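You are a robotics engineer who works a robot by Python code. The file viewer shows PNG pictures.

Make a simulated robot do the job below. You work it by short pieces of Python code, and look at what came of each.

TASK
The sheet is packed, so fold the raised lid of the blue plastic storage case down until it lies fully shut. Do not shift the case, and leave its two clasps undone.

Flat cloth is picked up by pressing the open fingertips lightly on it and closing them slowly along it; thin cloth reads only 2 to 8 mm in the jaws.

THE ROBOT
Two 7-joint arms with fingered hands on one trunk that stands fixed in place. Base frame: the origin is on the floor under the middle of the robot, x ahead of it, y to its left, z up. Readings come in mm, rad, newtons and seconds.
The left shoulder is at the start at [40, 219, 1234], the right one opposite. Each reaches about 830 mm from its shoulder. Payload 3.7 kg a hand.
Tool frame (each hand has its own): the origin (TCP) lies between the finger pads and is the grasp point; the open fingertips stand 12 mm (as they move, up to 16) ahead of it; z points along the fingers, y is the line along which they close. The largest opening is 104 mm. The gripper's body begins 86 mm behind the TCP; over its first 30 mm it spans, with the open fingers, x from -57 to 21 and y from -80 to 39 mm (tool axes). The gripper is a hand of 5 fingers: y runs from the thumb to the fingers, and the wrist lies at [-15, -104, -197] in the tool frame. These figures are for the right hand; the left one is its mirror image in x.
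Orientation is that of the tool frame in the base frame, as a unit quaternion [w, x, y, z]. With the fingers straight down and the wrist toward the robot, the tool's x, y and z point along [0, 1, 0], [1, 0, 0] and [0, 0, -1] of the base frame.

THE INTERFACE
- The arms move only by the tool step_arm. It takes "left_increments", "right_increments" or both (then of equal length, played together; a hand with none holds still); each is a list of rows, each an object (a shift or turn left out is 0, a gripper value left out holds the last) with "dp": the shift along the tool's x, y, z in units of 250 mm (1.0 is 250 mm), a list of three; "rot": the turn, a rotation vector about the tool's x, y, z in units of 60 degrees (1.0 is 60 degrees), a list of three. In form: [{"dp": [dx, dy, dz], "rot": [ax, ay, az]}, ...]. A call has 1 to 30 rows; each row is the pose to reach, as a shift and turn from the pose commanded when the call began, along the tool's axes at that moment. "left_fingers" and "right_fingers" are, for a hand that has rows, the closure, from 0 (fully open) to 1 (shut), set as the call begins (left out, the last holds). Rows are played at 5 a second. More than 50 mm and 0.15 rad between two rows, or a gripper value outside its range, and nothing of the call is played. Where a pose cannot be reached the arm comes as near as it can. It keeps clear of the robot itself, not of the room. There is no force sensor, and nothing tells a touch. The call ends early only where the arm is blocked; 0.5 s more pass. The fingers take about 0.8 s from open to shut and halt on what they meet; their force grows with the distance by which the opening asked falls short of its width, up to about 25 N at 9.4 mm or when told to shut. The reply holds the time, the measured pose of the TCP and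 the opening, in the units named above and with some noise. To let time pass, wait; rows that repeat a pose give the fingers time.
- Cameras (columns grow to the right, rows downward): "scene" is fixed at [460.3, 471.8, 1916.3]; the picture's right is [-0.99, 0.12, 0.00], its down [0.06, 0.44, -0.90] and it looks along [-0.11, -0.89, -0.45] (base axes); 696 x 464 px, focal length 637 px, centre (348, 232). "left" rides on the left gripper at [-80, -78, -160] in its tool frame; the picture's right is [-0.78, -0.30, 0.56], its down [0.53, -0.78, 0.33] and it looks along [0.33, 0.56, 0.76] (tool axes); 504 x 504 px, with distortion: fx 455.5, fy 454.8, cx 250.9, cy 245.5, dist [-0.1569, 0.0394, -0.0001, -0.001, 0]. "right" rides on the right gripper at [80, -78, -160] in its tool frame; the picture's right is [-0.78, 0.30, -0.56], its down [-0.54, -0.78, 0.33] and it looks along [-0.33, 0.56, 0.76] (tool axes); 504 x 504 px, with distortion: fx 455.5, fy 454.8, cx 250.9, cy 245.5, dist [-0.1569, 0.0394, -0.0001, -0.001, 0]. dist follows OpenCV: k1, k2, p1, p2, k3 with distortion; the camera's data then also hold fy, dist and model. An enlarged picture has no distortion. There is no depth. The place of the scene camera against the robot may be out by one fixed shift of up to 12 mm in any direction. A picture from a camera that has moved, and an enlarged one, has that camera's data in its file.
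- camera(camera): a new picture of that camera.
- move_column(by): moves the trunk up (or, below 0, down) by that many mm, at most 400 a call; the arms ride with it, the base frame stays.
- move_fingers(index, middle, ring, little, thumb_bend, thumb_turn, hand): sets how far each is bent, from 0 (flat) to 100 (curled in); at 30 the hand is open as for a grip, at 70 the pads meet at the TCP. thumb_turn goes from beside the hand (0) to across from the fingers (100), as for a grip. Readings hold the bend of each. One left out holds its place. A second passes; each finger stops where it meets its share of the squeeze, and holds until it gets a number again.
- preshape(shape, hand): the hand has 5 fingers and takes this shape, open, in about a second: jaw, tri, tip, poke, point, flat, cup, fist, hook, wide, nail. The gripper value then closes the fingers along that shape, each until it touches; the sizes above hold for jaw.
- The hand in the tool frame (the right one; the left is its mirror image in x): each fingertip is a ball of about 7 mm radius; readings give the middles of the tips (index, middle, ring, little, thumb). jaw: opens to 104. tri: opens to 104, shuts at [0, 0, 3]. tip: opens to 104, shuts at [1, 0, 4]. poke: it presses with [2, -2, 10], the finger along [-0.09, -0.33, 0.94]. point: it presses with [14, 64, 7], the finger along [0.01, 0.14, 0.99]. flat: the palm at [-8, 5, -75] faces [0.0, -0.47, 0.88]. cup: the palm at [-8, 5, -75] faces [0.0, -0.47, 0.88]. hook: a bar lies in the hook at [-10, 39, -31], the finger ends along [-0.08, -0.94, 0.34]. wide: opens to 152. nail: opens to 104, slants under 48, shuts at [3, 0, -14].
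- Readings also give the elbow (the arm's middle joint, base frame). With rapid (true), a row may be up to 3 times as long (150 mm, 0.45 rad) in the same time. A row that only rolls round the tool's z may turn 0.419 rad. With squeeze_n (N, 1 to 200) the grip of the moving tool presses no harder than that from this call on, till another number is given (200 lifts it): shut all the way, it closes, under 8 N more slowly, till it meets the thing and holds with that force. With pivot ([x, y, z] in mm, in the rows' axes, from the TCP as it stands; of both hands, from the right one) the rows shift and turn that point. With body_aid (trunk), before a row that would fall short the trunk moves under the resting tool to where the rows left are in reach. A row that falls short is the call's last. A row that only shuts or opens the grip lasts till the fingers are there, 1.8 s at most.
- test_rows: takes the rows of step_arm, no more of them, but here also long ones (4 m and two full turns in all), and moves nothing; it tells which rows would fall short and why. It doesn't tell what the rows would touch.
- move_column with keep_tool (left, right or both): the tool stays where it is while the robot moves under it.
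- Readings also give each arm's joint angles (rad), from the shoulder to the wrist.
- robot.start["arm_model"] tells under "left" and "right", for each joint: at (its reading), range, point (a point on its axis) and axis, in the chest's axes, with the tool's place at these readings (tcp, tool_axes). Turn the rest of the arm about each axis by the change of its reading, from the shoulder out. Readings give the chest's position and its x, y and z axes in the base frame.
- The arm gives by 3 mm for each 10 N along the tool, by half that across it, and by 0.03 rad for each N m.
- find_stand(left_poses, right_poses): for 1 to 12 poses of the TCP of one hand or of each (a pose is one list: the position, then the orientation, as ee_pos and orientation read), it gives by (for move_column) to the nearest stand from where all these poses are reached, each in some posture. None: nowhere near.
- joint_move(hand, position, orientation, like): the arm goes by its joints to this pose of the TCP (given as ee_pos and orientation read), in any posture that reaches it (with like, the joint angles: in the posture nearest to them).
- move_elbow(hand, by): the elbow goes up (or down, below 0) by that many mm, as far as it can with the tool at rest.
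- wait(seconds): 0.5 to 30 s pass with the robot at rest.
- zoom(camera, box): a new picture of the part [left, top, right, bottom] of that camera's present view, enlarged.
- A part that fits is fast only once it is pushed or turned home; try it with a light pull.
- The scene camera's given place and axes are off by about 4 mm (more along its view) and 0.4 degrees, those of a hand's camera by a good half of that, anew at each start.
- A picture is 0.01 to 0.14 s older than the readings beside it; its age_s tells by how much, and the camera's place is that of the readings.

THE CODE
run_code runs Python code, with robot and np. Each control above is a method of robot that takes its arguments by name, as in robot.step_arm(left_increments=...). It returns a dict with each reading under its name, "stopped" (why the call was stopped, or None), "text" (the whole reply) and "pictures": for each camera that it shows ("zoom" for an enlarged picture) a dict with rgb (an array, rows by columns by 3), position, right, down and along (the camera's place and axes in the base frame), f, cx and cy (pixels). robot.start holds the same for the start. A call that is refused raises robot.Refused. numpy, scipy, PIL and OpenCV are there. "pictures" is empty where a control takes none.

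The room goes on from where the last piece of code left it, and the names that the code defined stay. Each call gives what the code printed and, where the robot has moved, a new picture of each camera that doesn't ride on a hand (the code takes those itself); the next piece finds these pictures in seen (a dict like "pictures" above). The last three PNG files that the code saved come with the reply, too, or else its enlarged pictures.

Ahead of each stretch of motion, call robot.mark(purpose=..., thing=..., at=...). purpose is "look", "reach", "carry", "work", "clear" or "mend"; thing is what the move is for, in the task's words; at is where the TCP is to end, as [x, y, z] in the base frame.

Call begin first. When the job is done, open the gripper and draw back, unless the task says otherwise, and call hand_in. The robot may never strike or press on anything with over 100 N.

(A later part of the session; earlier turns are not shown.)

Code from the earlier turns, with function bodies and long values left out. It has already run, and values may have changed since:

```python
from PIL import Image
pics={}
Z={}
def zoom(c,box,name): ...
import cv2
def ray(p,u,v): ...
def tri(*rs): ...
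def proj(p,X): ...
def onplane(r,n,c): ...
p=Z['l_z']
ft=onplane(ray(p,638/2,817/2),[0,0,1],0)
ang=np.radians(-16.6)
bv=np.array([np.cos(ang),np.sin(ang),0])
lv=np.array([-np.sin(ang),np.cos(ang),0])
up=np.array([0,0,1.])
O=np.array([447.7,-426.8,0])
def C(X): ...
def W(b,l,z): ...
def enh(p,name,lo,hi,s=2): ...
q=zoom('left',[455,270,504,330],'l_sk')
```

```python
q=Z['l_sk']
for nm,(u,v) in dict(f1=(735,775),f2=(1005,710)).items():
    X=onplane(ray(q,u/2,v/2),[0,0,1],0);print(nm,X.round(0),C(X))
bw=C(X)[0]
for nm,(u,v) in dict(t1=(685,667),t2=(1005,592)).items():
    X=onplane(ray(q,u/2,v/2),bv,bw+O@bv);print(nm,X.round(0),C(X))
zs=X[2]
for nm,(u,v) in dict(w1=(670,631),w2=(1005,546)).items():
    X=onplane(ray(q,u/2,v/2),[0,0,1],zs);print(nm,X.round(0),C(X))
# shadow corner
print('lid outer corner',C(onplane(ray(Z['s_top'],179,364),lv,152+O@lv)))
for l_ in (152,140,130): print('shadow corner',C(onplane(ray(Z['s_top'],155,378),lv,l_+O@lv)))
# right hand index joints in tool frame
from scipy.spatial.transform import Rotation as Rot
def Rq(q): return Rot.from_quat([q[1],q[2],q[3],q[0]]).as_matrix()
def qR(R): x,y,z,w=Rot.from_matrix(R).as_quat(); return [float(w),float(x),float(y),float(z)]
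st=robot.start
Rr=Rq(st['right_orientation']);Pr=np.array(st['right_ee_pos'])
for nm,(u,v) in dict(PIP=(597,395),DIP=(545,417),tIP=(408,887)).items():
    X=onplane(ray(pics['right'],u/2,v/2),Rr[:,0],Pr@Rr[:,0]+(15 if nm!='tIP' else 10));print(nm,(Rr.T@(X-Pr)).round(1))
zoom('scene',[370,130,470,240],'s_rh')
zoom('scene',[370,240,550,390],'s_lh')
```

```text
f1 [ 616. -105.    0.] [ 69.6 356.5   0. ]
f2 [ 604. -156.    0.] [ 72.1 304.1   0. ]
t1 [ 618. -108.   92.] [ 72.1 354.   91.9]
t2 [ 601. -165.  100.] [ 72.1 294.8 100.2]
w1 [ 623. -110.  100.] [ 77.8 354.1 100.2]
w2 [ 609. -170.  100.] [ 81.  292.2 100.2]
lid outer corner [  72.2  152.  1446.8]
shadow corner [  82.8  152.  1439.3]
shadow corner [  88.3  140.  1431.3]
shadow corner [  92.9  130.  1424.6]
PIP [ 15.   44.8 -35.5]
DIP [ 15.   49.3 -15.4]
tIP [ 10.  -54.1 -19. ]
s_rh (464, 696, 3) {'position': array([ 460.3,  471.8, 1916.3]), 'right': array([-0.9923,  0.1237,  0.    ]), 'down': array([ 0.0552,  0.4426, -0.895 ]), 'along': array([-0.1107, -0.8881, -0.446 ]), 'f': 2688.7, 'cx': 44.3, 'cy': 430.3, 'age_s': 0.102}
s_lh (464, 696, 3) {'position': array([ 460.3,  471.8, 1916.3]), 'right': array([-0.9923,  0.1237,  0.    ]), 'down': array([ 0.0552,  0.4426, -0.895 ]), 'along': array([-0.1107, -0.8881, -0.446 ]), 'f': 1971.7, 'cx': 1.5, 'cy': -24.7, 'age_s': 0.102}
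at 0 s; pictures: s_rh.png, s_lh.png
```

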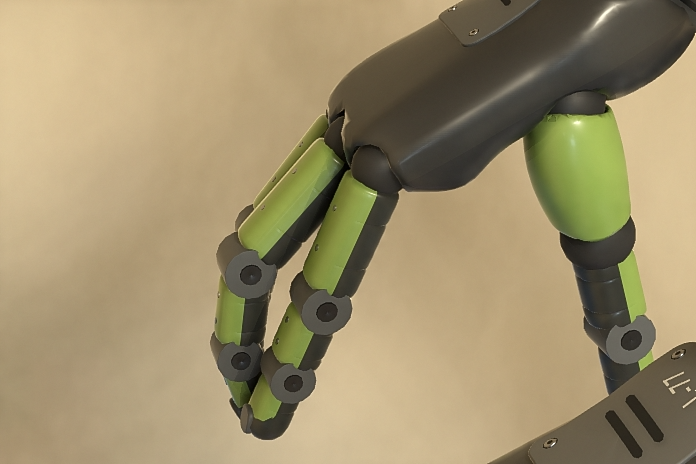

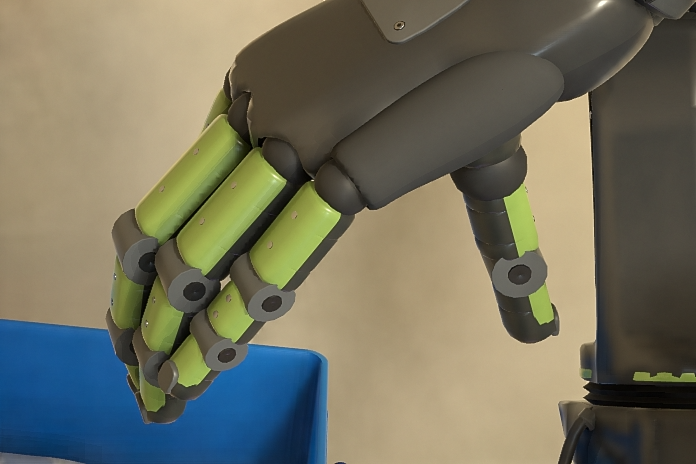

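```python
for nm,(u,v),x in [('iMCP',(373,167),10),('iPIP',(327,311),14),('iDIP',(293,383),13),('itip',(268,423),5),('mPIP',(250,274),-3),('mDIP',(240,360),-3),('tIP',(630,340),8),('tMCP',(597,240),0),('tbase',(570,110),0)]:
    X=onplane(ray(Z['s_rh'],u,v),Rr[:,0],Pr@Rr[:,0]+x);print(nm,(Rr.T@(X-Pr)).round(1))
Rl=Rq(st['left_orientation']);Pl=np.array(st['left_ee_pos'])
for nm,(u,v),x in [('mPIP',(148,262),19),('rPIP',(194,291),36),('lPIP',(272,303),51),('lDIP',(227,355),51),('ltip',(185,380),43),('tIP',(519,274),8),('ttip',(528,322),0)]:
    X=onplane(ray(Z['s_lh'],u,v),Rl[:,0],Pl@Rl[:,0]+x);print(nm,(Rl.T@(X-Pl)).round(1))
am=st['arm_model']['left']
chestP=np.array(st['chest position']);chestR=np.array(st['chest axes']).T
q0=np.array(am['at']);rng=np.array(am['range']);PT=np.array(am['point']);AX=np.array(am['axis']);AX/=np.linalg.norm(AX,axis=1)[:,None]
T0=np.array(am['tcp']);R0=np.array(am['tool_axes']).T
def fk(q,full=False):
    R=np.eye(3);t=np.zeros(3);pts=[]
    for i in range(7):
        pts.append(chestP+chestR@(R@PT[i]+t))
        Ri=Rot.from_rotvec(AX[i]*(q[i]-q0[i])).as_matrix()
        t=t+R@(PT[i]-Ri@PT[i]);R=R@Ri
    P=chestP+chestR@(R@T0+t);RR=chestR@R@R0
    return (P,RR,np.array(pts)) if full else (P,RR)
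print(fk(q0,True))
from scipy.optimize import least_squares
def ik(P,R,qi,qref=None,w=3.0):
    qref=qi if qref is None else qref
    def f(q):
        p,r=fk(q);return np.r_[p-P,300*Rot.from_matrix(r@R.T).as_rotvec(),w*(q-qref)]
    s=least_squares(f,np.clip(qi,rng[:,0]+1e-3,rng[:,1]-1e-3),bounds=(rng[:,0],rng[:,1]))
    return s.x,np.linalg.norm(s.fun[:6])
HB,HZ=11.0,1157.5
def lidframe(th):
    t=np.radians(th);rho=-np.cos(t)*bv+np.sin(t)*up;n=np.sin(t)*bv+np.cos(t)*up;return rho,n
def pose(th,r,l,nn,psi):
    rho,n=lidframe(th);e=-lv;s=np.radians(psi)
    z=np.cos(s)*e+np.sin(s)*n;y=-np.sin(s)*e+np.cos(s)*n;x=np.cross(y,z)
    return W(HB,l,HZ)+r*rho+nn*n,np.stack([x,y,z],1)
keys=[(100,145,170,-5,30),(100,145,135,-5,30),(85,190,138,6,20),(65,240,138,6,5),(45,265,136,6,-10),(25,272,135,6,-18),(4,272,135,8,-22)]
rs=np.random.RandomState(0)
for k in [keys[0],keys[3],keys[-1]]:
    P,R=pose(*k);print(k,P.round(0),np.round(qR(R),3))
    sols=[]
    for i in range(25):
        q,e=ik(P,R,rs.uniform(rng[:,0],rng[:,1]),w=0.3)
        if e<1: sols.append(q)
    for q in sorted(sols,key=lambda q:q[0]): print('   ',q.round(2),fk(q,True)[2][3].round(0))
```

```text
iMCP [ 10.   31.5 -70.9]
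iPIP [ 14.   44.2 -26.6]
iDIP [13.  53.5 -2.5]
itip [ 5.  59.1 14.8]
mPIP [ -3.   64.9 -32.6]
mDIP [-3.  67.1 -3.7]
tIP [  8.  -54.3  -8.8]
tMCP [  0.  -43.3 -39.7]
tbase [  0.  -30.9 -82.6]
mPIP [ 19.   66.1 -32.5]
rPIP [ 36.   56.3 -33.6]
lPIP [ 51.   38.  -38.7]
lDIP [ 51.   49.7 -22.2]
ltip [43.  59.3 -8.4]
tIP [  8.  -50.9 -10.6]
ttip [ -0.  -59.7  13.9]
(array([ 293.69611,   -5.77298, 1558.40665]), array([[ 8.99430000e-04,  1.00000013e+00,  7.99240000e-04],
       [ 1.00000246e+00, -9.01540000e-04, -5.00440000e-04],
       [-5.00150000e-04,  7.99300000e-04, -1.00000299e+00]]), array([[  39.36104,  150.7836 , 1233.80134],
       [  39.38841,  219.28374, 1233.79724],
       [  64.61571,  218.54514, 1325.58884],
       [ 123.97125,  196.7221 , 1539.34095],
       [ 146.97477,  146.60314, 1617.66405],
       [ 189.0614 ,    9.39296, 1755.55962],
       [ 222.24822,    9.341  , 1711.74952]]))
(100, 145, 170, -5, 30) [ 526. -273. 1301.] [ 0.496  0.414  0.61  -0.459]
    [ 1.07 -0.4  -0.69  1.48  0.09 -1.11  2.02] [ 299.   83. 1110.]
    [ 1.07 -0.4  -0.69  1.48  0.09 -1.11  2.02] [ 299.   83. 1110.]
    [ 1.07 -0.4  -0.69  1.48  0.09 -1.11  2.02] [ 299.   83. 1110.]
    [ 1.12 -0.35 -0.76  1.48  0.13 -1.11  2.1 ] [ 310.   97. 1119.]
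    [ 1.22 -0.26 -0.88  1.48  0.2  -1.08  2.26] [ 328.  123. 1142.]
    [ 1.34 -0.18 -1.03  1.48 -2.86  1.04 -0.71] [ 343.  147. 1173.]
    [ 1.34 -0.18 -1.03  1.48 -2.86  1.04 -0.71] [ 343.  147. 1173.]
    [ 1.34 -0.18 -1.03  1.48 -2.86  1.04 -0.71] [ 343.  147. 1173.]
    [ 1.38 -0.16 -1.07  1.48  0.3  -1.03  2.48] [ 346.  152. 1183.]
    [ 1.5  -0.1  -1.21  1.48 -2.78  0.98 -0.49] [ 353.  169. 1219.]
    [ 1.73 -0.04 -1.48  1.48  0.45 -0.88  2.94] [ 351.  185. 1287.]
    [ 1.99 -0.06 -1.77  1.48  0.5  -0.75 -3.  ] [ 329.  181. 1359.]
    [ 2.01 -0.06 -1.78  1.48 -2.64  0.74  0.16] [ 327.  180. 1363.]
    [ 2.31 -0.19 -2.13  1.48  0.46 -0.58 -2.47] [ 275.  144. 1434.]
    [ 2.56 -0.4  -2.45  1.48  0.23 -0.45 -1.79] [ 209.   84. 1466.]
(65, 240, 138, 6, 5) [ 406. -270. 1378.] [ 0.563  0.621  0.31  -0.449]
    [ 0.92 -0.4  -0.6   1.7  -2.55  0.74 -1.95] [ 278.   85. 1072.]
    [ 0.92 -0.4  -0.6   1.7   0.6  -0.74  1.19] [ 278.   85. 1072.]
    [ 0.92 -0.4  -0.6   1.7   0.6  -0.74  1.19] [ 278.   85. 1072.]
    [ 0.92 -0.4  -0.6   1.7   0.6  -0.74  1.19] [ 278.   85. 1072.]
    [ 0.92 -0.4  -0.6   1.7   0.6  -0.74  1.19] [ 278.   85. 1072.]
    [ 0.94 -0.37 -0.63  1.7   0.59 -0.72  1.24] [ 284.   93. 1075.]
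    [ 1.13 -0.17 -0.84  1.7   0.49 -0.56  1.66] [ 325.  150. 1113.]
    [ 1.16 -0.14 -0.88  1.7  -2.69  0.54 -1.4 ] [ 331.  160. 1122.]
    [ 1.24 -0.08 -0.96  1.7  -2.77  0.5  -1.21] [ 341.  177. 1142.]
    [ 1.3  -0.04 -1.03  1.7  -2.84  0.47 -1.05] [ 347.  188. 1159.]
    [ 1.4   0.01 -1.13  1.7   0.16 -0.45  2.36] [ 354.  204. 1188.]
    [ 1.5   0.05 -1.24  1.7   0.01 -0.44  2.62] [ 357.  216. 1217.]
    [ 1.7   0.1  -1.46  1.7   2.86  0.47  0.  ] [ 354.  230. 1278.]
    [ 2.16  0.04 -1.94  1.7  -0.59 -0.7  -2.29] [ 307.  212. 1405.]
    [ 2.53 -0.2  -2.34  1.7   2.57  0.96  1.39] [ 226.  141. 1479.]
(4, 272, 135, 8, -22) [ 237. -223. 1184.] [ 0.549  0.823 -0.1   -0.109]
    [ 0.43 -0.16 -0.74  1.99 -1.64  0.93  2.49] [184. 154. 958.]
    [ 0.61 -0.   -0.91  1.98  1.65 -0.68 -0.65] [231. 203. 981.]
    [ 0.73  0.08 -1.02  1.98  1.77 -0.53 -0.69] [ 258.  227. 1004.]
    [ 0.83  0.13 -1.11  1.98  1.9  -0.41 -0.76] [ 278.  244. 1026.]
    [ 0.91  0.17 -1.19  1.98  2.05 -0.32 -0.86] [ 293.  255. 1045.]
    [ 1.03  0.21 -1.3   1.99 -0.7   0.21  1.96] [ 311.  267. 1076.]
    [ 1.2   0.24 -1.46  1.98 -2.82 -0.18 -2.12] [ 331.  276. 1122.]
    [ 1.25  0.25 -1.51  1.98  0.6   0.2   0.77] [ 336.  277. 1136.]
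    [ 1.26  0.25 -1.53  1.98  0.68  0.21  0.7 ] [ 337.  277. 1140.]
    [ 1.37  0.25 -1.63  1.98  1.04  0.3   0.4 ] [ 346.  277. 1172.]
    [ 2.14 -0.12 -2.36  1.99 -1.36 -1.21 -2.95] [ 311.  167. 1391.]
at 0 s; pictures: none, as the robot has not moved
```

```python
from PIL import ImageDraw
def tips(r,h):
    return np.array(r[h+'_ee_pos'])+np.array(r[h+'_fingertips'])@Rq(r[h+'_orientation']).T
def overlay(p,balls=None,lines=None,name='ov.png',s=2,rad=7):
    im=Image.fromarray(p['rgb']).resize((p['rgb'].shape[1]*s,p['rgb'].shape[0]*s),Image.LANCZOS);d=ImageDraw.Draw(im)
    if balls is not None:
        for X in balls:
            u,v=(proj(p,X)[0]+0.5)*s;rr=rad*p['f']/((X-p['position'])@p['along'])*s
            d.ellipse([u-rr,v-rr,u+rr,v+rr],outline=(255,0,0))
    for L in (lines or []):
        L=np.array(L);pts=np.concatenate([np.linspace(L[i],L[i+1],12) for i in range(len(L)-1)])
        d.line([tuple(x) for x in (proj(p,pts)+0.5)*s],fill=(255,255,0))
    im.save(name);return im
TL,TR=tips(st,'left'),tips(st,'right')
a=zoom('scene',[370,165,520,265],'s_a');b=zoom('scene',[375,290,540,400],'s_b');c=zoom('right',[150,180,370,504],'r_c')
overlay(a,TR,name='ov1.png');overlay(b,TL,name='ov2.png');overlay(c,TR,name='ov3.png')
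```

```text
s_a (464, 696, 3) {'position': array([ 460.3,  471.8, 1916.3]), 'right': array([-0.9923,  0.1237,  0.    ]), 'down': array([ 0.0552,  0.4426, -0.895 ]), 'along': array([-0.1107, -0.8881, -0.446 ]), 'f': 2957.6, 'cx': -102.1, 'cy': 310.9, 'age_s': 0.102}
s_b (464, 696, 3) {'position': array([ 460.3,  471.8, 1916.3]), 'right': array([-0.9923,  0.1237,  0.    ]), 'down': array([ 0.0552,  0.4426, -0.895 ]), 'along': array([-0.1107, -0.8881, -0.446 ]), 'f': 2688.7, 'cx': -113.9, 'cy': -244.7, 'age_s': 0.102}
r_c (504, 504, 3) {'position': array([ 159.4, -190.3, 1718.2]), 'right': array([ 0.2965, -0.7771,  0.5552]), 'down': array([-0.7775, -0.5341, -0.3321]), 'along': array([ 0.5546, -0.3332, -0.7624]), 'f': 669.6, 'cx': 237.0, 'cy': 97.7, 'age_s': 0.025}
at 0 s; pictures: ov1.png, ov2.png, ov3.png
```

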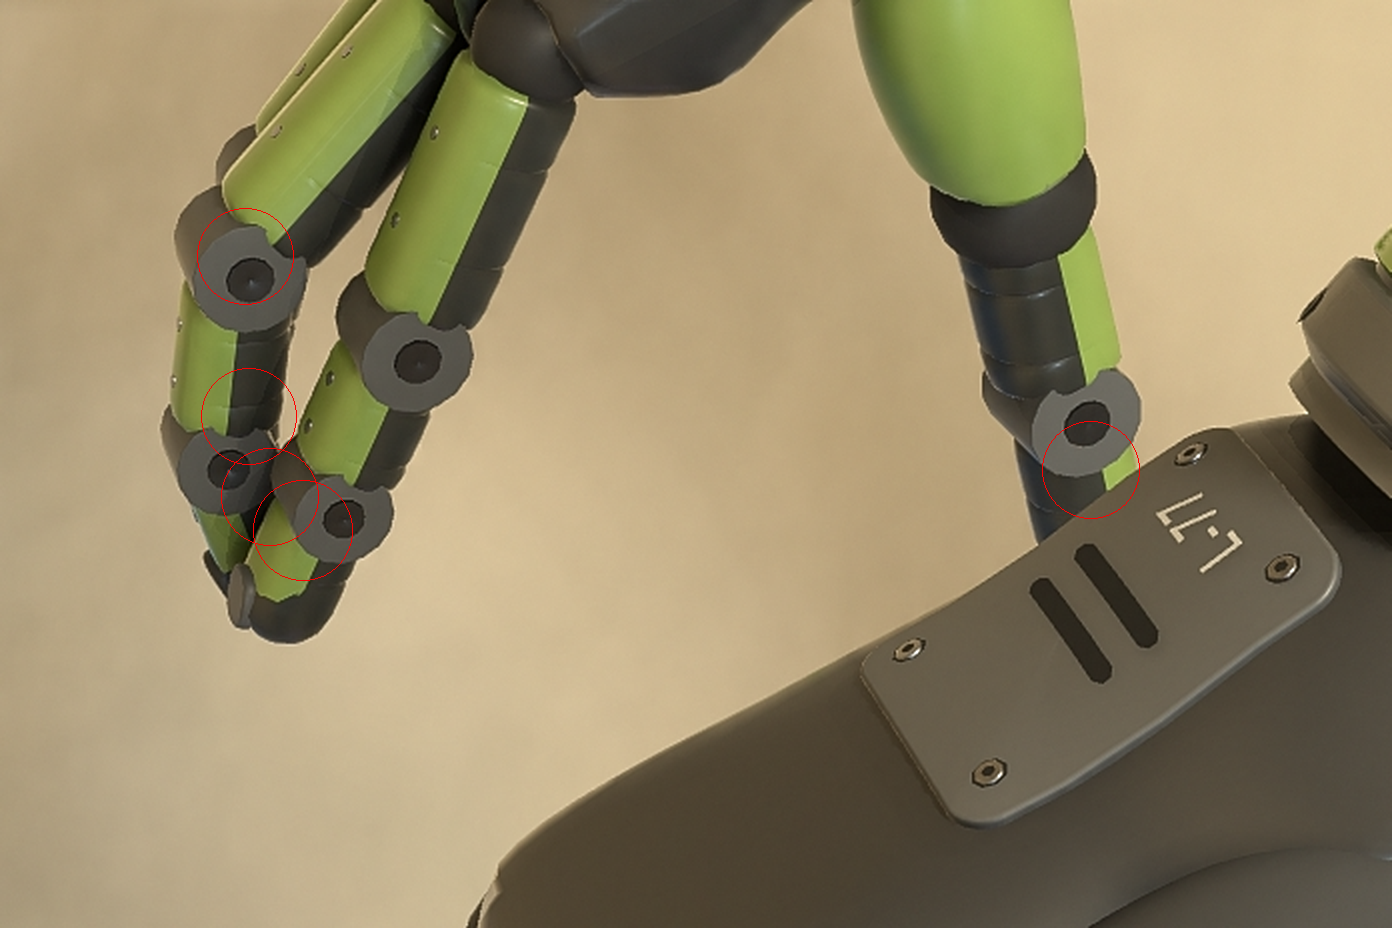

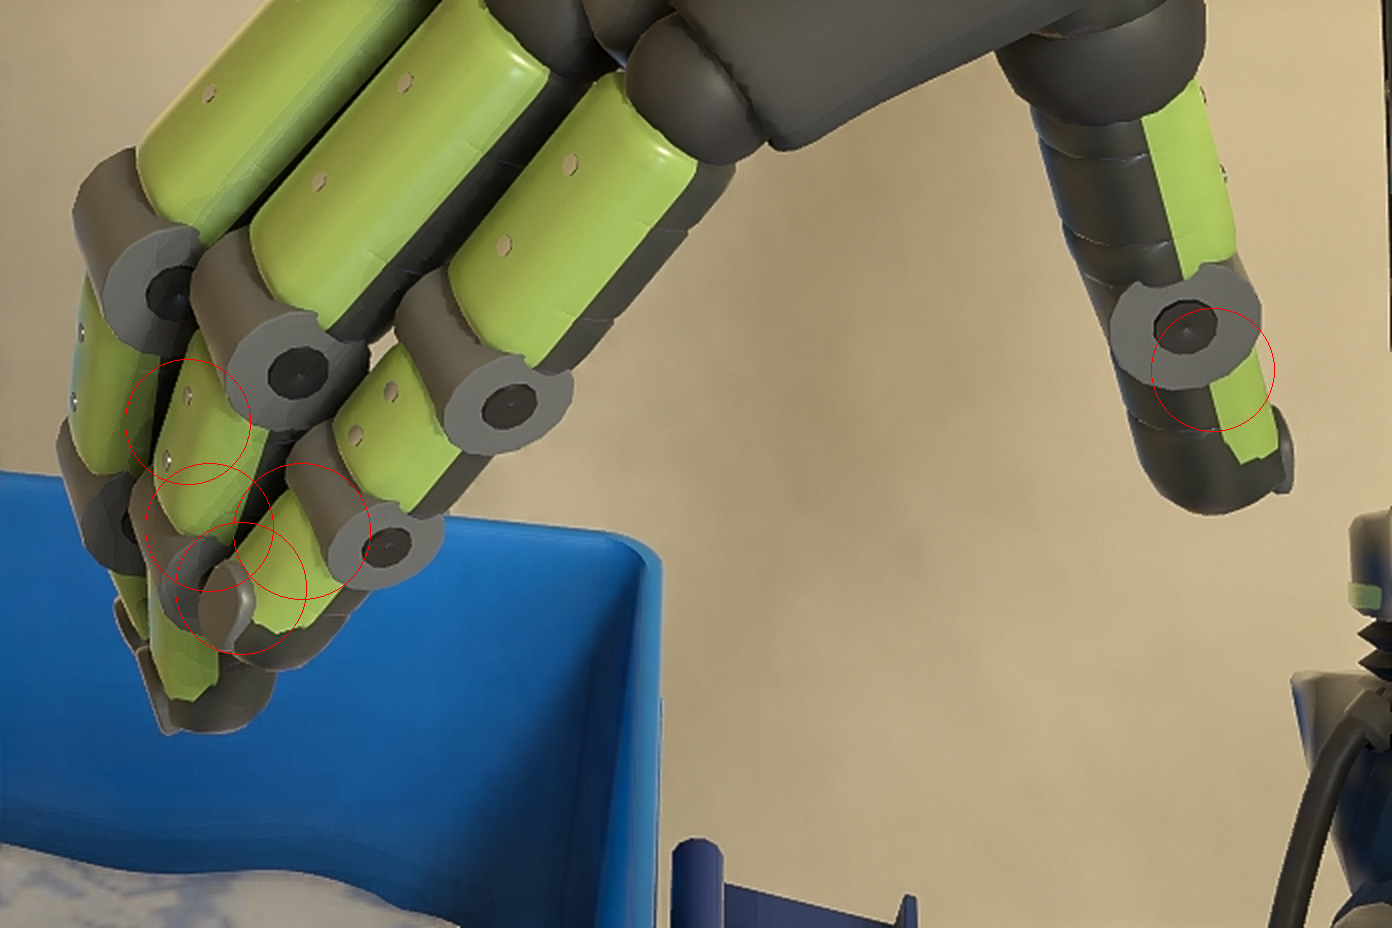

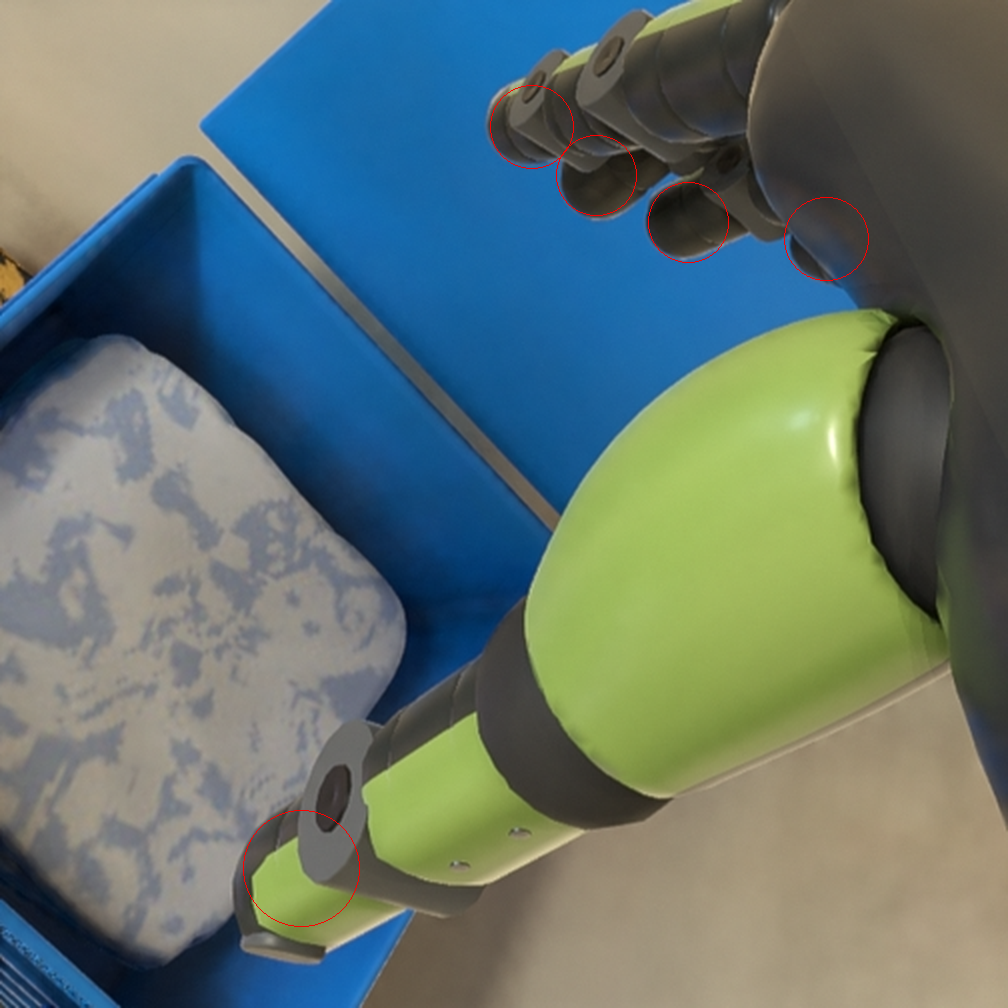

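```python
from scipy.ndimage import map_coordinates
def edgepts(p,a,b,n=8,hw=7):
    im=p['rgb'].astype(float);g=(im[...,2]-im[...,0])/(im[...,2]+im[...,0]+10)
    a=np.array(a,float);b=np.array(b,float);t=(b-a)/np.linalg.norm(b-a);nn=np.array([-t[1],t[0]]);out=[]
    s=np.arange(-hw,hw+.01,.25)
    for c in np.linspace(a,b,n):
        pr=np.mean([map_coordinates(g,[c[1]+k*t[1]+s*nn[1],c[0]+k*t[0]+s*nn[0]],order=1,mode='nearest') for k in (-2,-1,0,1,2)],0)
        gr=np.abs(np.gradient(pr));gr=np.convolve(gr,np.ones(5),'same');out.append(c+s[np.argmax(gr)]*nn)
    return np.array(out)
E=[('s_top','LoutL',(182,375),(205,456)),('s_hinge','LoutL',(109,10),(230,412)),
('s_top','LinR',(424,62),(517,455)),('s_hinge','LinR',(396,6),(401,32)),
('s_top','LoutT',(185,353),(238,278)),('s_top','LoutT',(386,67),(397,51)),
('s_hinge','LinB',(398,55),(264,408)),('s_hinge','Rback',(409,70),(287,395)),
('s_hinge','Rright',(440,55),(645,72)),('s_front','Rright',(8,64),(110,73)),('s_front','Rright',(290,91),(330,95)),
('s_front','Rfront',(359,125),(357,200)),('s_front','Rfront',(356,290),(354,360)),
('r_top','LinL',(10,248),(148,119)),('r_hinge','LinL',(190,175),(368,8)),('r_top','LoutT',(183,121),(300,266)),
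('r_hinge','LinB',(190,202),(458,493)),('r_hinge','Rback',(198,243),(428,492))]
EP=[(nm,e,edgepts(Z[nm],a,b)) for nm,e,a,b in E]
# hand-picked points on the middle of the rim top
EP+=[('r_front','Rfmid',np.array([[50,160],[200,296],[330,411],[410,482]],float))]
def model(x):
    ox,oy,yaw,zr,D,Wd,t,Lr,Lw,th,b0,z0=x[:12];rr=4.0;r2=3.0
    b_=np.array([np.cos(yaw),np.sin(yaw),0]);l_=np.array([-np.sin(yaw),np.cos(yaw),0]);o=np.array([ox,oy,0])
    rho=-np.cos(th)*b_+np.sin(th)*up;n=np.sin(th)*b_+np.cos(th)*up;B=o+b0*b_+(zr+z0)*up
    return dict(LoutL=(B+(t-rr)*n+(Lw/2-rr)*l_,rho,rr),LinL=(B+rr*n+(Lw/2-rr)*l_,rho,rr),LinR=(B+rr*n-(Lw/2-rr)*l_,rho,rr),
      LoutT=(B+(t-rr)*n+(Lr-rr)*rho,l_,rr),LinB=(B+rr*n+rr*rho,l_,rr),Rback=(o-r2*b_+(zr-r2)*up,l_,r2),
      Rright=(o-(Wd/2-r2)*l_+(zr-r2)*up,b_,r2),Rfront=(o-(D-r2)*b_+(zr-r2)*up,l_,r2),Rfmid=(o-(D-r2)*b_+zr*up,l_,0))
def adj(p,dp,dr):
    R=Rot.from_rotvec(dr).as_matrix();q=dict(p);q['position']=p['position']+dp
    for k in('right','down','along'):q[k]=R@p[k]
    return q
tipobs=[('s_a',TR[0],(291,594)),('s_b',TL[4],(1212,440)),('s_b',TL[2],(208,668)),('s_b',TL[3],(272,603))]
pairs=[(('s_top',253,255),('r_top',333,265)),(('s_top',258,276),('r_top',303,291)),(('s_front',370,455),('r_front',97,260)),(('s_front',374,261),('r_front',347,486))]
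signs={}
def cam(nm,x): return adj(Z[nm],x[12:15],x[15:18]) if nm[0]=='s' else adj(Z[nm],x[18:21],x[21:24])
ctr={}
def res(x,verbose=False):
    M=model(x);out=[]
    for i,(nm,e,pts) in enumerate(EP):
        c=cam(nm,x);A,dv,rr=M[e];r_=[]
        for u,v in pts:
            o,d=ray(c,u,v);m=np.cross(d,dv);m/=np.linalg.norm(m);s=(o-A)@m
            if i not in signs:
                inside=W(40,0,1300) if e[0]=='L' else W(-140,0,1130)
                signs[i]=-np.sign((inside-o)@m)
            r_.append(s-signs[i]*rr)
        if verbose:print(nm,e,np.round(r_,1))
        out+=list(np.array(r_)/0.8)
    for nm,X,uv in tipobs:
        c=cam(nm,x);dd=(proj(c,X)[0]-(np.array(uv)/2-.5))*((X-c['position'])@c['along'])/c['f'];out+=list(dd/1.0)
        if verbose:print('tip',dd.round(1))
    for a,b in pairs:
        o1,d1=ray(cam(a[0],x),*a[1:]);o2,d2=ray(cam(b[0],x),*b[1:]);m=np.cross(d1,d2);s=(o1-o2)@m/np.linalg.norm(m);out.append(s/1.5)
        if verbose:print('pair',round(s,1),tri((o1,d1),(o2,d2))[0])
    out+=list(x[12:15]/7)+list(x[15:18]/0.004)+list(x[18:21]/1.0)+list(x[21:24]/0.0025)+[(x[8]-x[5]-12)/4,(x[7]-x[4]-12)/4]
    return np.array(out)
x0=np.r_[447.7,-426.8,ang,1158,282,296,12,294,308,np.radians(100),13,3,np.zeros(12)]
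s=least_squares(res,x0,loss='soft_l1',x_scale='jac');xf=s.x;res(xf,True)
cov=np.linalg.inv(s.jac.T@s.jac);sd=np.sqrt(np.diag(cov))
for n_,v,e in zip('ox oy yaw zr D Wd t Lr Lw th b0 z0 sx sy sz srx sry srz rx ry rz rrx rry rrz'.split(),xf,sd):
    k=57.3 if n_ in('yaw','th') or (len(n_)==3 and n_[1]=='r') else 1
    print(n_,round(v*k,2),round(e*k,2),end=' | ')
```

```text
s_top LoutL [ 0.2  0.2  0.2  0.2  0.1 -0.6  0.1 -0.7]
s_hinge LoutL [-0.7  0.2  0.1  0.2  0.1  0.1  0.   0.1]
s_top LinR [ 0.1  0.1  0.  -0.   0.1  0.   0.  -0. ]
s_hinge LinR [-0.1 -0.  -0.1 -0.1 -0.   0.  -0.1 -0. ]
s_top LoutT [0.1 0.1 0.1 0.  0.1 0.  0.1 0. ]
s_top LoutT [0. 0. 0. 0. 0. 0. 0. 0.]
s_hinge LinB [-0.2 -0.1 -0.1 -0.  -0.   0.  -0.   0.1]
s_hinge Rback [-0.5 -0.4 -0.4 -0.1 -0.1 -0.   0.2  0.2]
s_hinge Rright [-0.1 -0.1 -0.1 -0.1  0.2  0.   0.  -0. ]
s_front Rright [-0.1  0.   0.1 -0.1  0.  -0.   0.1  0. ]
s_front Rright [0.  0.1 0.  0.1 0.  0.  0.  0. ]
s_front Rfront [ 0.8  0.7  0.8  0.8 -0.3 -0.  -0.1 -0.1]
s_front Rfront [ 0.1 -0.  -0.   0.1  0.   0.   0.2  0.2]
r_top LinL [ 0.   0.  -0.   0.   0.   0.   0.   0.1]
r_hinge LinL [-0.1 -0.1 -0.  -0.  -0.  -0.  -0.   0. ]
r_top LoutT [-0.  -0.  -0.1 -0.1 -0.1 -0.1 -0.1 -0.1]
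r_hinge LinB [ 0.2  0.2  0.1  0.1 -0.   0.  -0.1 -0.2]
r_hinge Rback [0.3 0.3 0.2 0.2 0.2 0.1 0.1 0.1]
r_front Rfmid [-1.1 -1.3 -0.8 -0.5]
tip [-1.4  0.3]
tip [-2.3  0.1]
tip [ 0.8 -0.7]
tip [0.4 0.3]
pair -0.6 [ 528.8 -359.9 1472.5]
pair 1.2 [ 527.3 -360.6 1461.3]
pair -2.9 [ 189.7 -263.2 1135.8]
pair -2.3 [ 149.7 -395.5 1137.9]
ox 445.23 2.2 | oy -427.76 3.22 | yaw -16.52 0.18 | zr 1175.05 4.31 | D 282.3 2.05 | Wd 298.78 4.99 | t 13.84 1.66 | Lr 290.39 2.95 | Lw 310.92 4.37 | th 100.11 0.2 | b0 6.12 0.63 | z0 1.15 1.27 | sx -2.11 1.83 | sy -2.16 3.17 | sz 2.42 3.81 | srx -0.39 0.18 | sry 0.16 0.15 | srz -0.04 0.16 | rx 1.02 1.44 | ry -0.24 1.02 | rz -0.3 0.95 | rrx -0.03 0.1 | rry -0.03 0.12 | rrz 0.05 0.14 |
at 0 s; pictures: none, as the robot has not moved
```

```python
def setframe(x):
    global O,bv,lv,HB,HZ,ang
    ang=x[2];O=np.array([x[0],x[1],0]);bv=np.array([np.cos(ang),np.sin(ang),0]);lv=np.array([-np.sin(ang),np.cos(ang),0]);HB=x[10];HZ=x[3]+x[11]
setframe(xf)
def pose(th,r,l,nn,psi,chi=0):
    rho,n=lidframe(th);e=-lv;s=np.radians(psi);c=np.radians(chi)
    e=np.cos(c)*e-np.sin(c)*rho      # chi>0: fingers point toward the hinge
    z=np.cos(s)*e+np.sin(s)*n;y=-np.sin(s)*e+np.cos(s)*n;x=np.cross(y,z)
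    return W(HB,l,HZ)+r*rho+nn*n,np.stack([x,y,z],1)
def cur(h='left',r=None):
    r=r or last;return np.array(r[h+'_ee_pos']),Rq(r[h+'_orientation'])
def rows(poses,base):
    P0,R0_=base
    return [dict(dp=(R0_.T@(P-P0)/250).tolist(),rot=(Rot.from_matrix(R0_.T@R).as_rotvec()/np.radians(60)).tolist()) for P,R in poses]
last=st
def interp(a,b,n):
    rv=Rot.from_matrix(a[1].T@b[1]).as_rotvec()
    return [(a[0]+(b[0]-a[0])*t,a[1]@Rot.from_rotvec(rv*t).as_matrix()) for t in np.linspace(0,1,n+1)[1:]]
def follow(poses,q,show=1):
    for i,(P,R) in enumerate(poses):
        mid=rng.mean(1);hw=(rng[:,1]-rng[:,0])/2
        for _ in range(2):
            u=(q-mid)/hw;q,e=ik(P,R,q,q-0.25*np.sign(u)*np.clip(np.abs(u)-.8,0,1)*5,w=2)
        if i%show==0 or i==len(poses)-1:print(i,P.round(0),round(e,1),q.round(2),fk(q,True)[2][3].round(0))
    return q
keys=[(100,145,180,-5,30),(100,145,135,-5,30),(85,190,138,6,20),(65,240,138,6,5),(45,265,136,6,-10),(25,272,135,6,-18),(4,272,135,8,-22)]
path=interp(cur(),pose(*keys[0]),10)+[pose(*k) for k in keys[1:]]
print('turn',np.degrees(np.linalg.norm(Rot.from_matrix(cur()[1].T@path[9][1]).as_rotvec())))
follow(path,q0)
r=robot.test_rows(left_increments=rows(path,cur()));print(r['text']);print(r.keys())
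```

```text
turn 87.36319163942362
0 [ 317.  -33. 1534.] 0.0 [ 2.82  0.06 -1.59  0.93 -1.03  1.84 -2.06] [ 142.  218. 1535.]
1 [ 340.  -59. 1510.] 0.0 [ 2.74  0.12 -1.57  1.09 -1.05  1.67 -1.86] [ 162.  237. 1526.]
2 [ 363.  -84. 1486.] 0.0 [ 2.66  0.17 -1.54  1.24 -1.11  1.51 -1.67] [ 184.  252. 1515.]
3 [ 385. -110. 1463.] 0.0 [ 2.59  0.2  -1.55  1.36 -1.2   1.34 -1.48] [ 205.  261. 1502.]
4 [ 408. -135. 1439.] 0.0 [ 2.52  0.21 -1.58  1.47 -1.3   1.16 -1.29] [ 222.  265. 1490.]
5 [ 431. -161. 1415.] 0.0 [ 2.46  0.2  -1.63  1.55 -1.45  0.98 -1.06] [ 238.  263. 1478.]
6 [ 453. -186. 1391.] 0.0 [ 2.39  0.17 -1.69  1.6  -1.66  0.84 -0.79] [ 256.  254. 1464.]
7 [ 476. -212. 1367.] 0.0 [ 2.28  0.13 -1.7   1.62 -1.97  0.77 -0.48] [ 282.  239. 1438.]
8 [ 499. -237. 1344.] 0.0 [ 2.12  0.06 -1.68  1.59 -2.29  0.78 -0.21] [ 312.  220. 1398.]
9 [ 522. -263. 1320.] 0.0 [ 1.95 -0.01 -1.66  1.51 -2.6   0.8   0.  ] [ 334.  195. 1350.]
10 [ 509. -306. 1320.] 0.0 [ 1.97 -0.15 -1.67  1.4  -2.58  0.81  0.03] [ 326.  152. 1354.]
11 [ 480. -294. 1366.] 5.3 [ 1.54 -0.1  -1.18  1.51 -2.86  0.77 -0.56] [ 353.  169. 1230.]
12 [ 398. -270. 1396.] 0.0 [ 1.35 -0.05 -1.02  1.71 -2.83  0.51 -1.02] [ 350.  188. 1175.]
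13 [ 314. -247. 1368.] 0.0 [ 1.39  0.1  -1.15  1.86 -2.68  0.21 -1.32] [ 353.  233. 1186.]
14 [ 256. -231. 1297.] 0.0 [ 1.33  0.18 -1.27  1.99 -2.68  0.05 -1.71] [ 347.  258. 1164.]
15 [ 230. -223. 1203.] 0.0 [ 1.23  0.24 -1.44  2.02 -2.72 -0.13 -2.18] [ 335.  274. 1132.]
left hand would fall short: row 12, 13, 14, 15 (row 12: joint 5 at its end (1 is at the shoulder); short by 10.0 mm and 0.052 rad; another posture of the arm reaches the last pose; with body_aid the robot looks for a place from which the rows are in reach)
left fingertips at the last pose, as now bent (base frame): [[222.0, -245.0, 1257.0], [238.0, -251.0, 1257.0], [255.0, -253.0, 1258.0], [275.0, -239.0, 1261.0], [233.0, -202.0, 1149.0]]
dict_keys(['stopped', 'text', 'left hand would fall short', 'left fingertips at the last pose, as now bent (base frame)', 'pictures'])
at 0 s; pictures: scene
```

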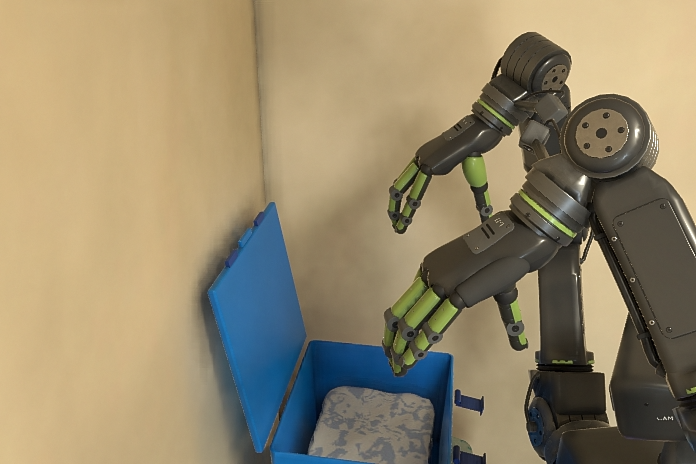

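```python
def mk(c0,c1,c2,pe):
    ths=[100,92,85,75,65,55,45,35,25,15,4]
    ks=[(100,145,185,-5,30,c0)]
    for th in ths:
        ks.append((th,np.interp(th,[4,35,55,75,92,100],[272,272,255,215,160,145]),138,np.interp(th,[4,92,100],[7,7,-5]),np.interp(th,[4,30,65,100],[pe,pe,0,30]),np.interp(th,[4,65,100],[c2,c1,c0])))
    return interp(cur(),pose(*ks[0]),10)+[pose(*k) for k in ks[1:]]
for c0,c1,c2,pe in [(10,15,10,-22),(15,15,15,-22),(15,20,20,-25),(20,25,10,-25),(20,25,0,-25),(25,30,25,-25),(15,20,-10,-25)]:
    path=mk(c0,c1,c2,pe)
    r=robot.test_rows(left_increments=rows(path,cur()));print((c0,c1,c2,pe),r['text'].split('\n')[0])
follow(mk(15,20,15,-25),q0)
```

```text
(10, 15, 10, -22) every row is in reach
(15, 15, 15, -22) every row is in reach
(15, 20, 20, -25) every row is in reach
(20, 25, 10, -25) every row is in reach
(20, 25, 0, -25) every row is in reach
(25, 30, 25, -25) every row is in reach
(15, 20, -10, -25) every row is in reach
0 [ 317.  -33. 1534.] 0.0 [ 2.82  0.05 -1.59  0.92 -1.04  1.85 -2.09] [ 141.  215. 1535.]
1 [ 340.  -58. 1510.] 0.0 [ 2.75  0.1  -1.57  1.07 -1.06  1.69 -1.91] [ 160.  231. 1527.]
2 [ 363.  -83. 1486.] 0.0 [ 2.67  0.14 -1.55  1.2  -1.12  1.54 -1.75] [ 182.  243. 1517.]
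3 [ 386. -108. 1463.] 0.0 [ 2.6   0.16 -1.55  1.31 -1.2   1.39 -1.59] [ 203.  250. 1505.]
4 [ 409. -133. 1439.] 0.0 [ 2.53  0.17 -1.57  1.4  -1.29  1.23 -1.43] [ 220.  252. 1493.]
5 [ 432. -158. 1415.] 0.0 [ 2.47  0.16 -1.62  1.47 -1.4   1.07 -1.25] [ 236.  250. 1481.]
6 [ 454. -183. 1391.] 0.0 [ 2.41  0.14 -1.67  1.52 -1.56  0.92 -1.05] [ 253.  243. 1468.]
7 [ 477. -208. 1367.] 0.0 [ 2.33  0.1  -1.72  1.53 -1.77  0.8  -0.81] [ 271.  230. 1451.]
8 [ 500. -233. 1344.] 0.0 [ 2.22  0.04 -1.73  1.52 -2.04  0.75 -0.56] [ 295.  214. 1423.]
9 [ 523. -258. 1320.] 0.0 [ 2.07 -0.02 -1.72  1.46 -2.33  0.74 -0.34] [ 319.  194. 1383.]
10 [ 510. -303. 1320.] 0.0 [ 2.08 -0.15 -1.71  1.34 -2.31  0.76 -0.34] [ 312.  151. 1382.]
11 [ 502. -301. 1336.] 0.0 [ 2.05 -0.1  -1.69  1.38 -2.45  0.64 -0.35] [ 319.  169. 1376.]
12 [ 482. -295. 1359.] 0.0 [ 2.05 -0.03 -1.66  1.45 -2.52  0.57 -0.38] [ 321.  188. 1379.]
13 [ 443. -283. 1386.] 0.0 [ 2.06  0.05 -1.6   1.55 -2.58  0.48 -0.48] [ 321.  215. 1382.]
14 [ 401. -271. 1392.] 0.0 [ 2.04  0.12 -1.54  1.67 -2.61  0.43 -0.62] [ 322.  237. 1377.]
15 [ 356. -257. 1389.] 0.0 [ 1.96  0.18 -1.45  1.8  -2.66  0.42 -0.77] [ 331.  255. 1356.]
16 [ 316. -246. 1367.] 0.0 [ 1.86  0.21 -1.4   1.92 -2.69  0.4  -0.97] [ 339.  266. 1328.]
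17 [ 281. -235. 1338.] 0.0 [ 1.79  0.23 -1.37  2.03 -2.68  0.38 -1.19] [ 344.  273. 1306.]
18 [ 257. -228. 1297.] 0.0 [ 1.62  0.23 -1.34  2.13 -2.75  0.43 -1.43] [ 352.  272. 1253.]
19 [ 240. -223. 1253.] 0.0 [ 1.3   0.2  -1.28  2.22 -2.8   0.47 -1.84] [ 345.  262. 1156.]
20 [ 231. -220. 1202.] 0.0 [ 1.02  0.2  -1.27  2.23 -2.78  0.37 -2.31] [ 310.  263. 1073.]
at 0 s; pictures: scene
```

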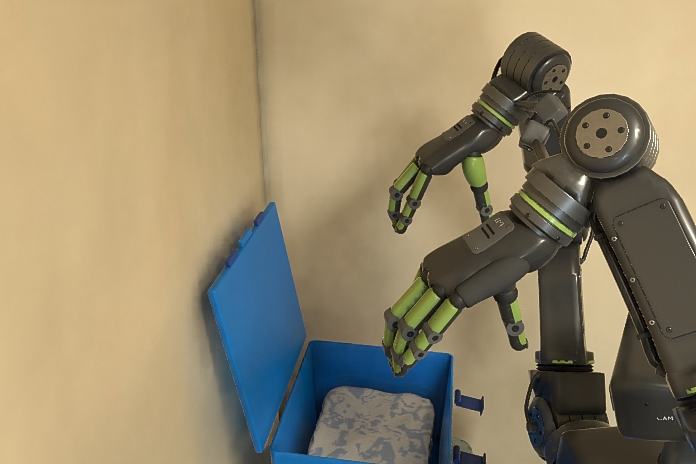

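```python
def ease(a,b,n):
    rv=Rot.from_matrix(a[1].T@b[1]).as_rotvec();u=np.linspace(0,1,n+1)[1:];ts=0.35*u+0.65*(3*u**2-2*u**3)
    return [(a[0]+(b[0]-a[0])*t,a[1]@Rot.from_rotvec(rv*t).as_matrix()) for t in ts]
cmd=cur()
def go(poses,**kw):
    global last,cmd
    r=robot.step_arm(left_increments=rows(poses,cmd),**kw);last=r;cmd=poses[-1]
    P,R=cur()
    print('stopped',r['stopped'],'t',r['time'],'err',(P-cmd[0]).round(1),np.degrees(Rot.from_matrix(R@cmd[1].T).as_rotvec()).round(2),'open',r['left_gripper_width'])
    print('q',r['left_joint angles'],'elbow',r['left_elbow'],'chest',r['chest position'])
    return r
def LF(X,th):
    rho,n=lidframe(th);d=np.array(X)-W(HB,0,HZ);return np.array([d@rho,d@lv,d@n]).round(1)
pre=pose(100,165,195,-10,30,15)
robot.mark(purpose='reach',thing='raised lid of the blue storage case',at=pre[0].round(0).tolist())
r=go(ease(cmd,pre,16),left_fingers=0.45)
print(r['left_fingertips']);print([LF(t,100.1).tolist() for t in tips(r,'left')],[C(t)[0] for t in tips(r,'left')])
def lidlines(th,x=None):
    x=xf if x is None else x
    rho,n=lidframe(th);B=W(HB,0,HZ);Lw,Lr,t=x[8],x[7],x[6];out=[]
    for k in (0,t): out.append([B+k*n+a*lv*Lw/2+c*rho*Lr for a,c in[(1,0),(1,1),(-1,1),(-1,0),(1,0)]])
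    out.append([W(b,l*x[5]/2,x[3]) for b,l in[(0,1),(0,-1),(-x[4],-1),(-x[4],1),(0,1)]]);return out
def snap(c): return robot.camera(camera=c)['pictures'][c]
pl=snap('left');pr=snap('right');ps=snap('scene')
overlay(pl,tips(r,'left'),lidlines(100.1),'ov1.png');overlay(adj(pr,xf[18:21],xf[21:24]),tips(r,'left'),lidlines(100.1),'ov2.png');overlay(adj(ps,xf[12:15],xf[15:18]),tips(r,'left'),lidlines(100.1),'ov3.png')
```

```text
stopped None t 3.8 err [1.5 0.6 0.8] [-0.12 -0.15 -0.27] open 57.2
q [2.276, -0.016, -1.906, 1.47, -2.213, 0.579, -0.213] elbow [286.1, 197.1, 1433.4] chest [1.0, -3.1, 1232.8]
[[-6.5, 35.9, 4.5], [10.4, 35.7, 3.4], [26.6, 37.7, 0.3], [42.7, 38.3, -12.0], [0.1, -37.3, 3.1]]
[[176.0, 207.7, 24.2], [159.9, 212.9, 23.6], [145.2, 220.7, 23.9], [132.5, 235.5, 18.4], [160.2, 175.6, -40.0]] [np.float64(60.8), np.float64(57.4), np.float64(55.1), np.float64(47.4), np.float64(-5.1)]
at 4 s; pictures: scene, ov1.png, ov2.png, ov3.png
```

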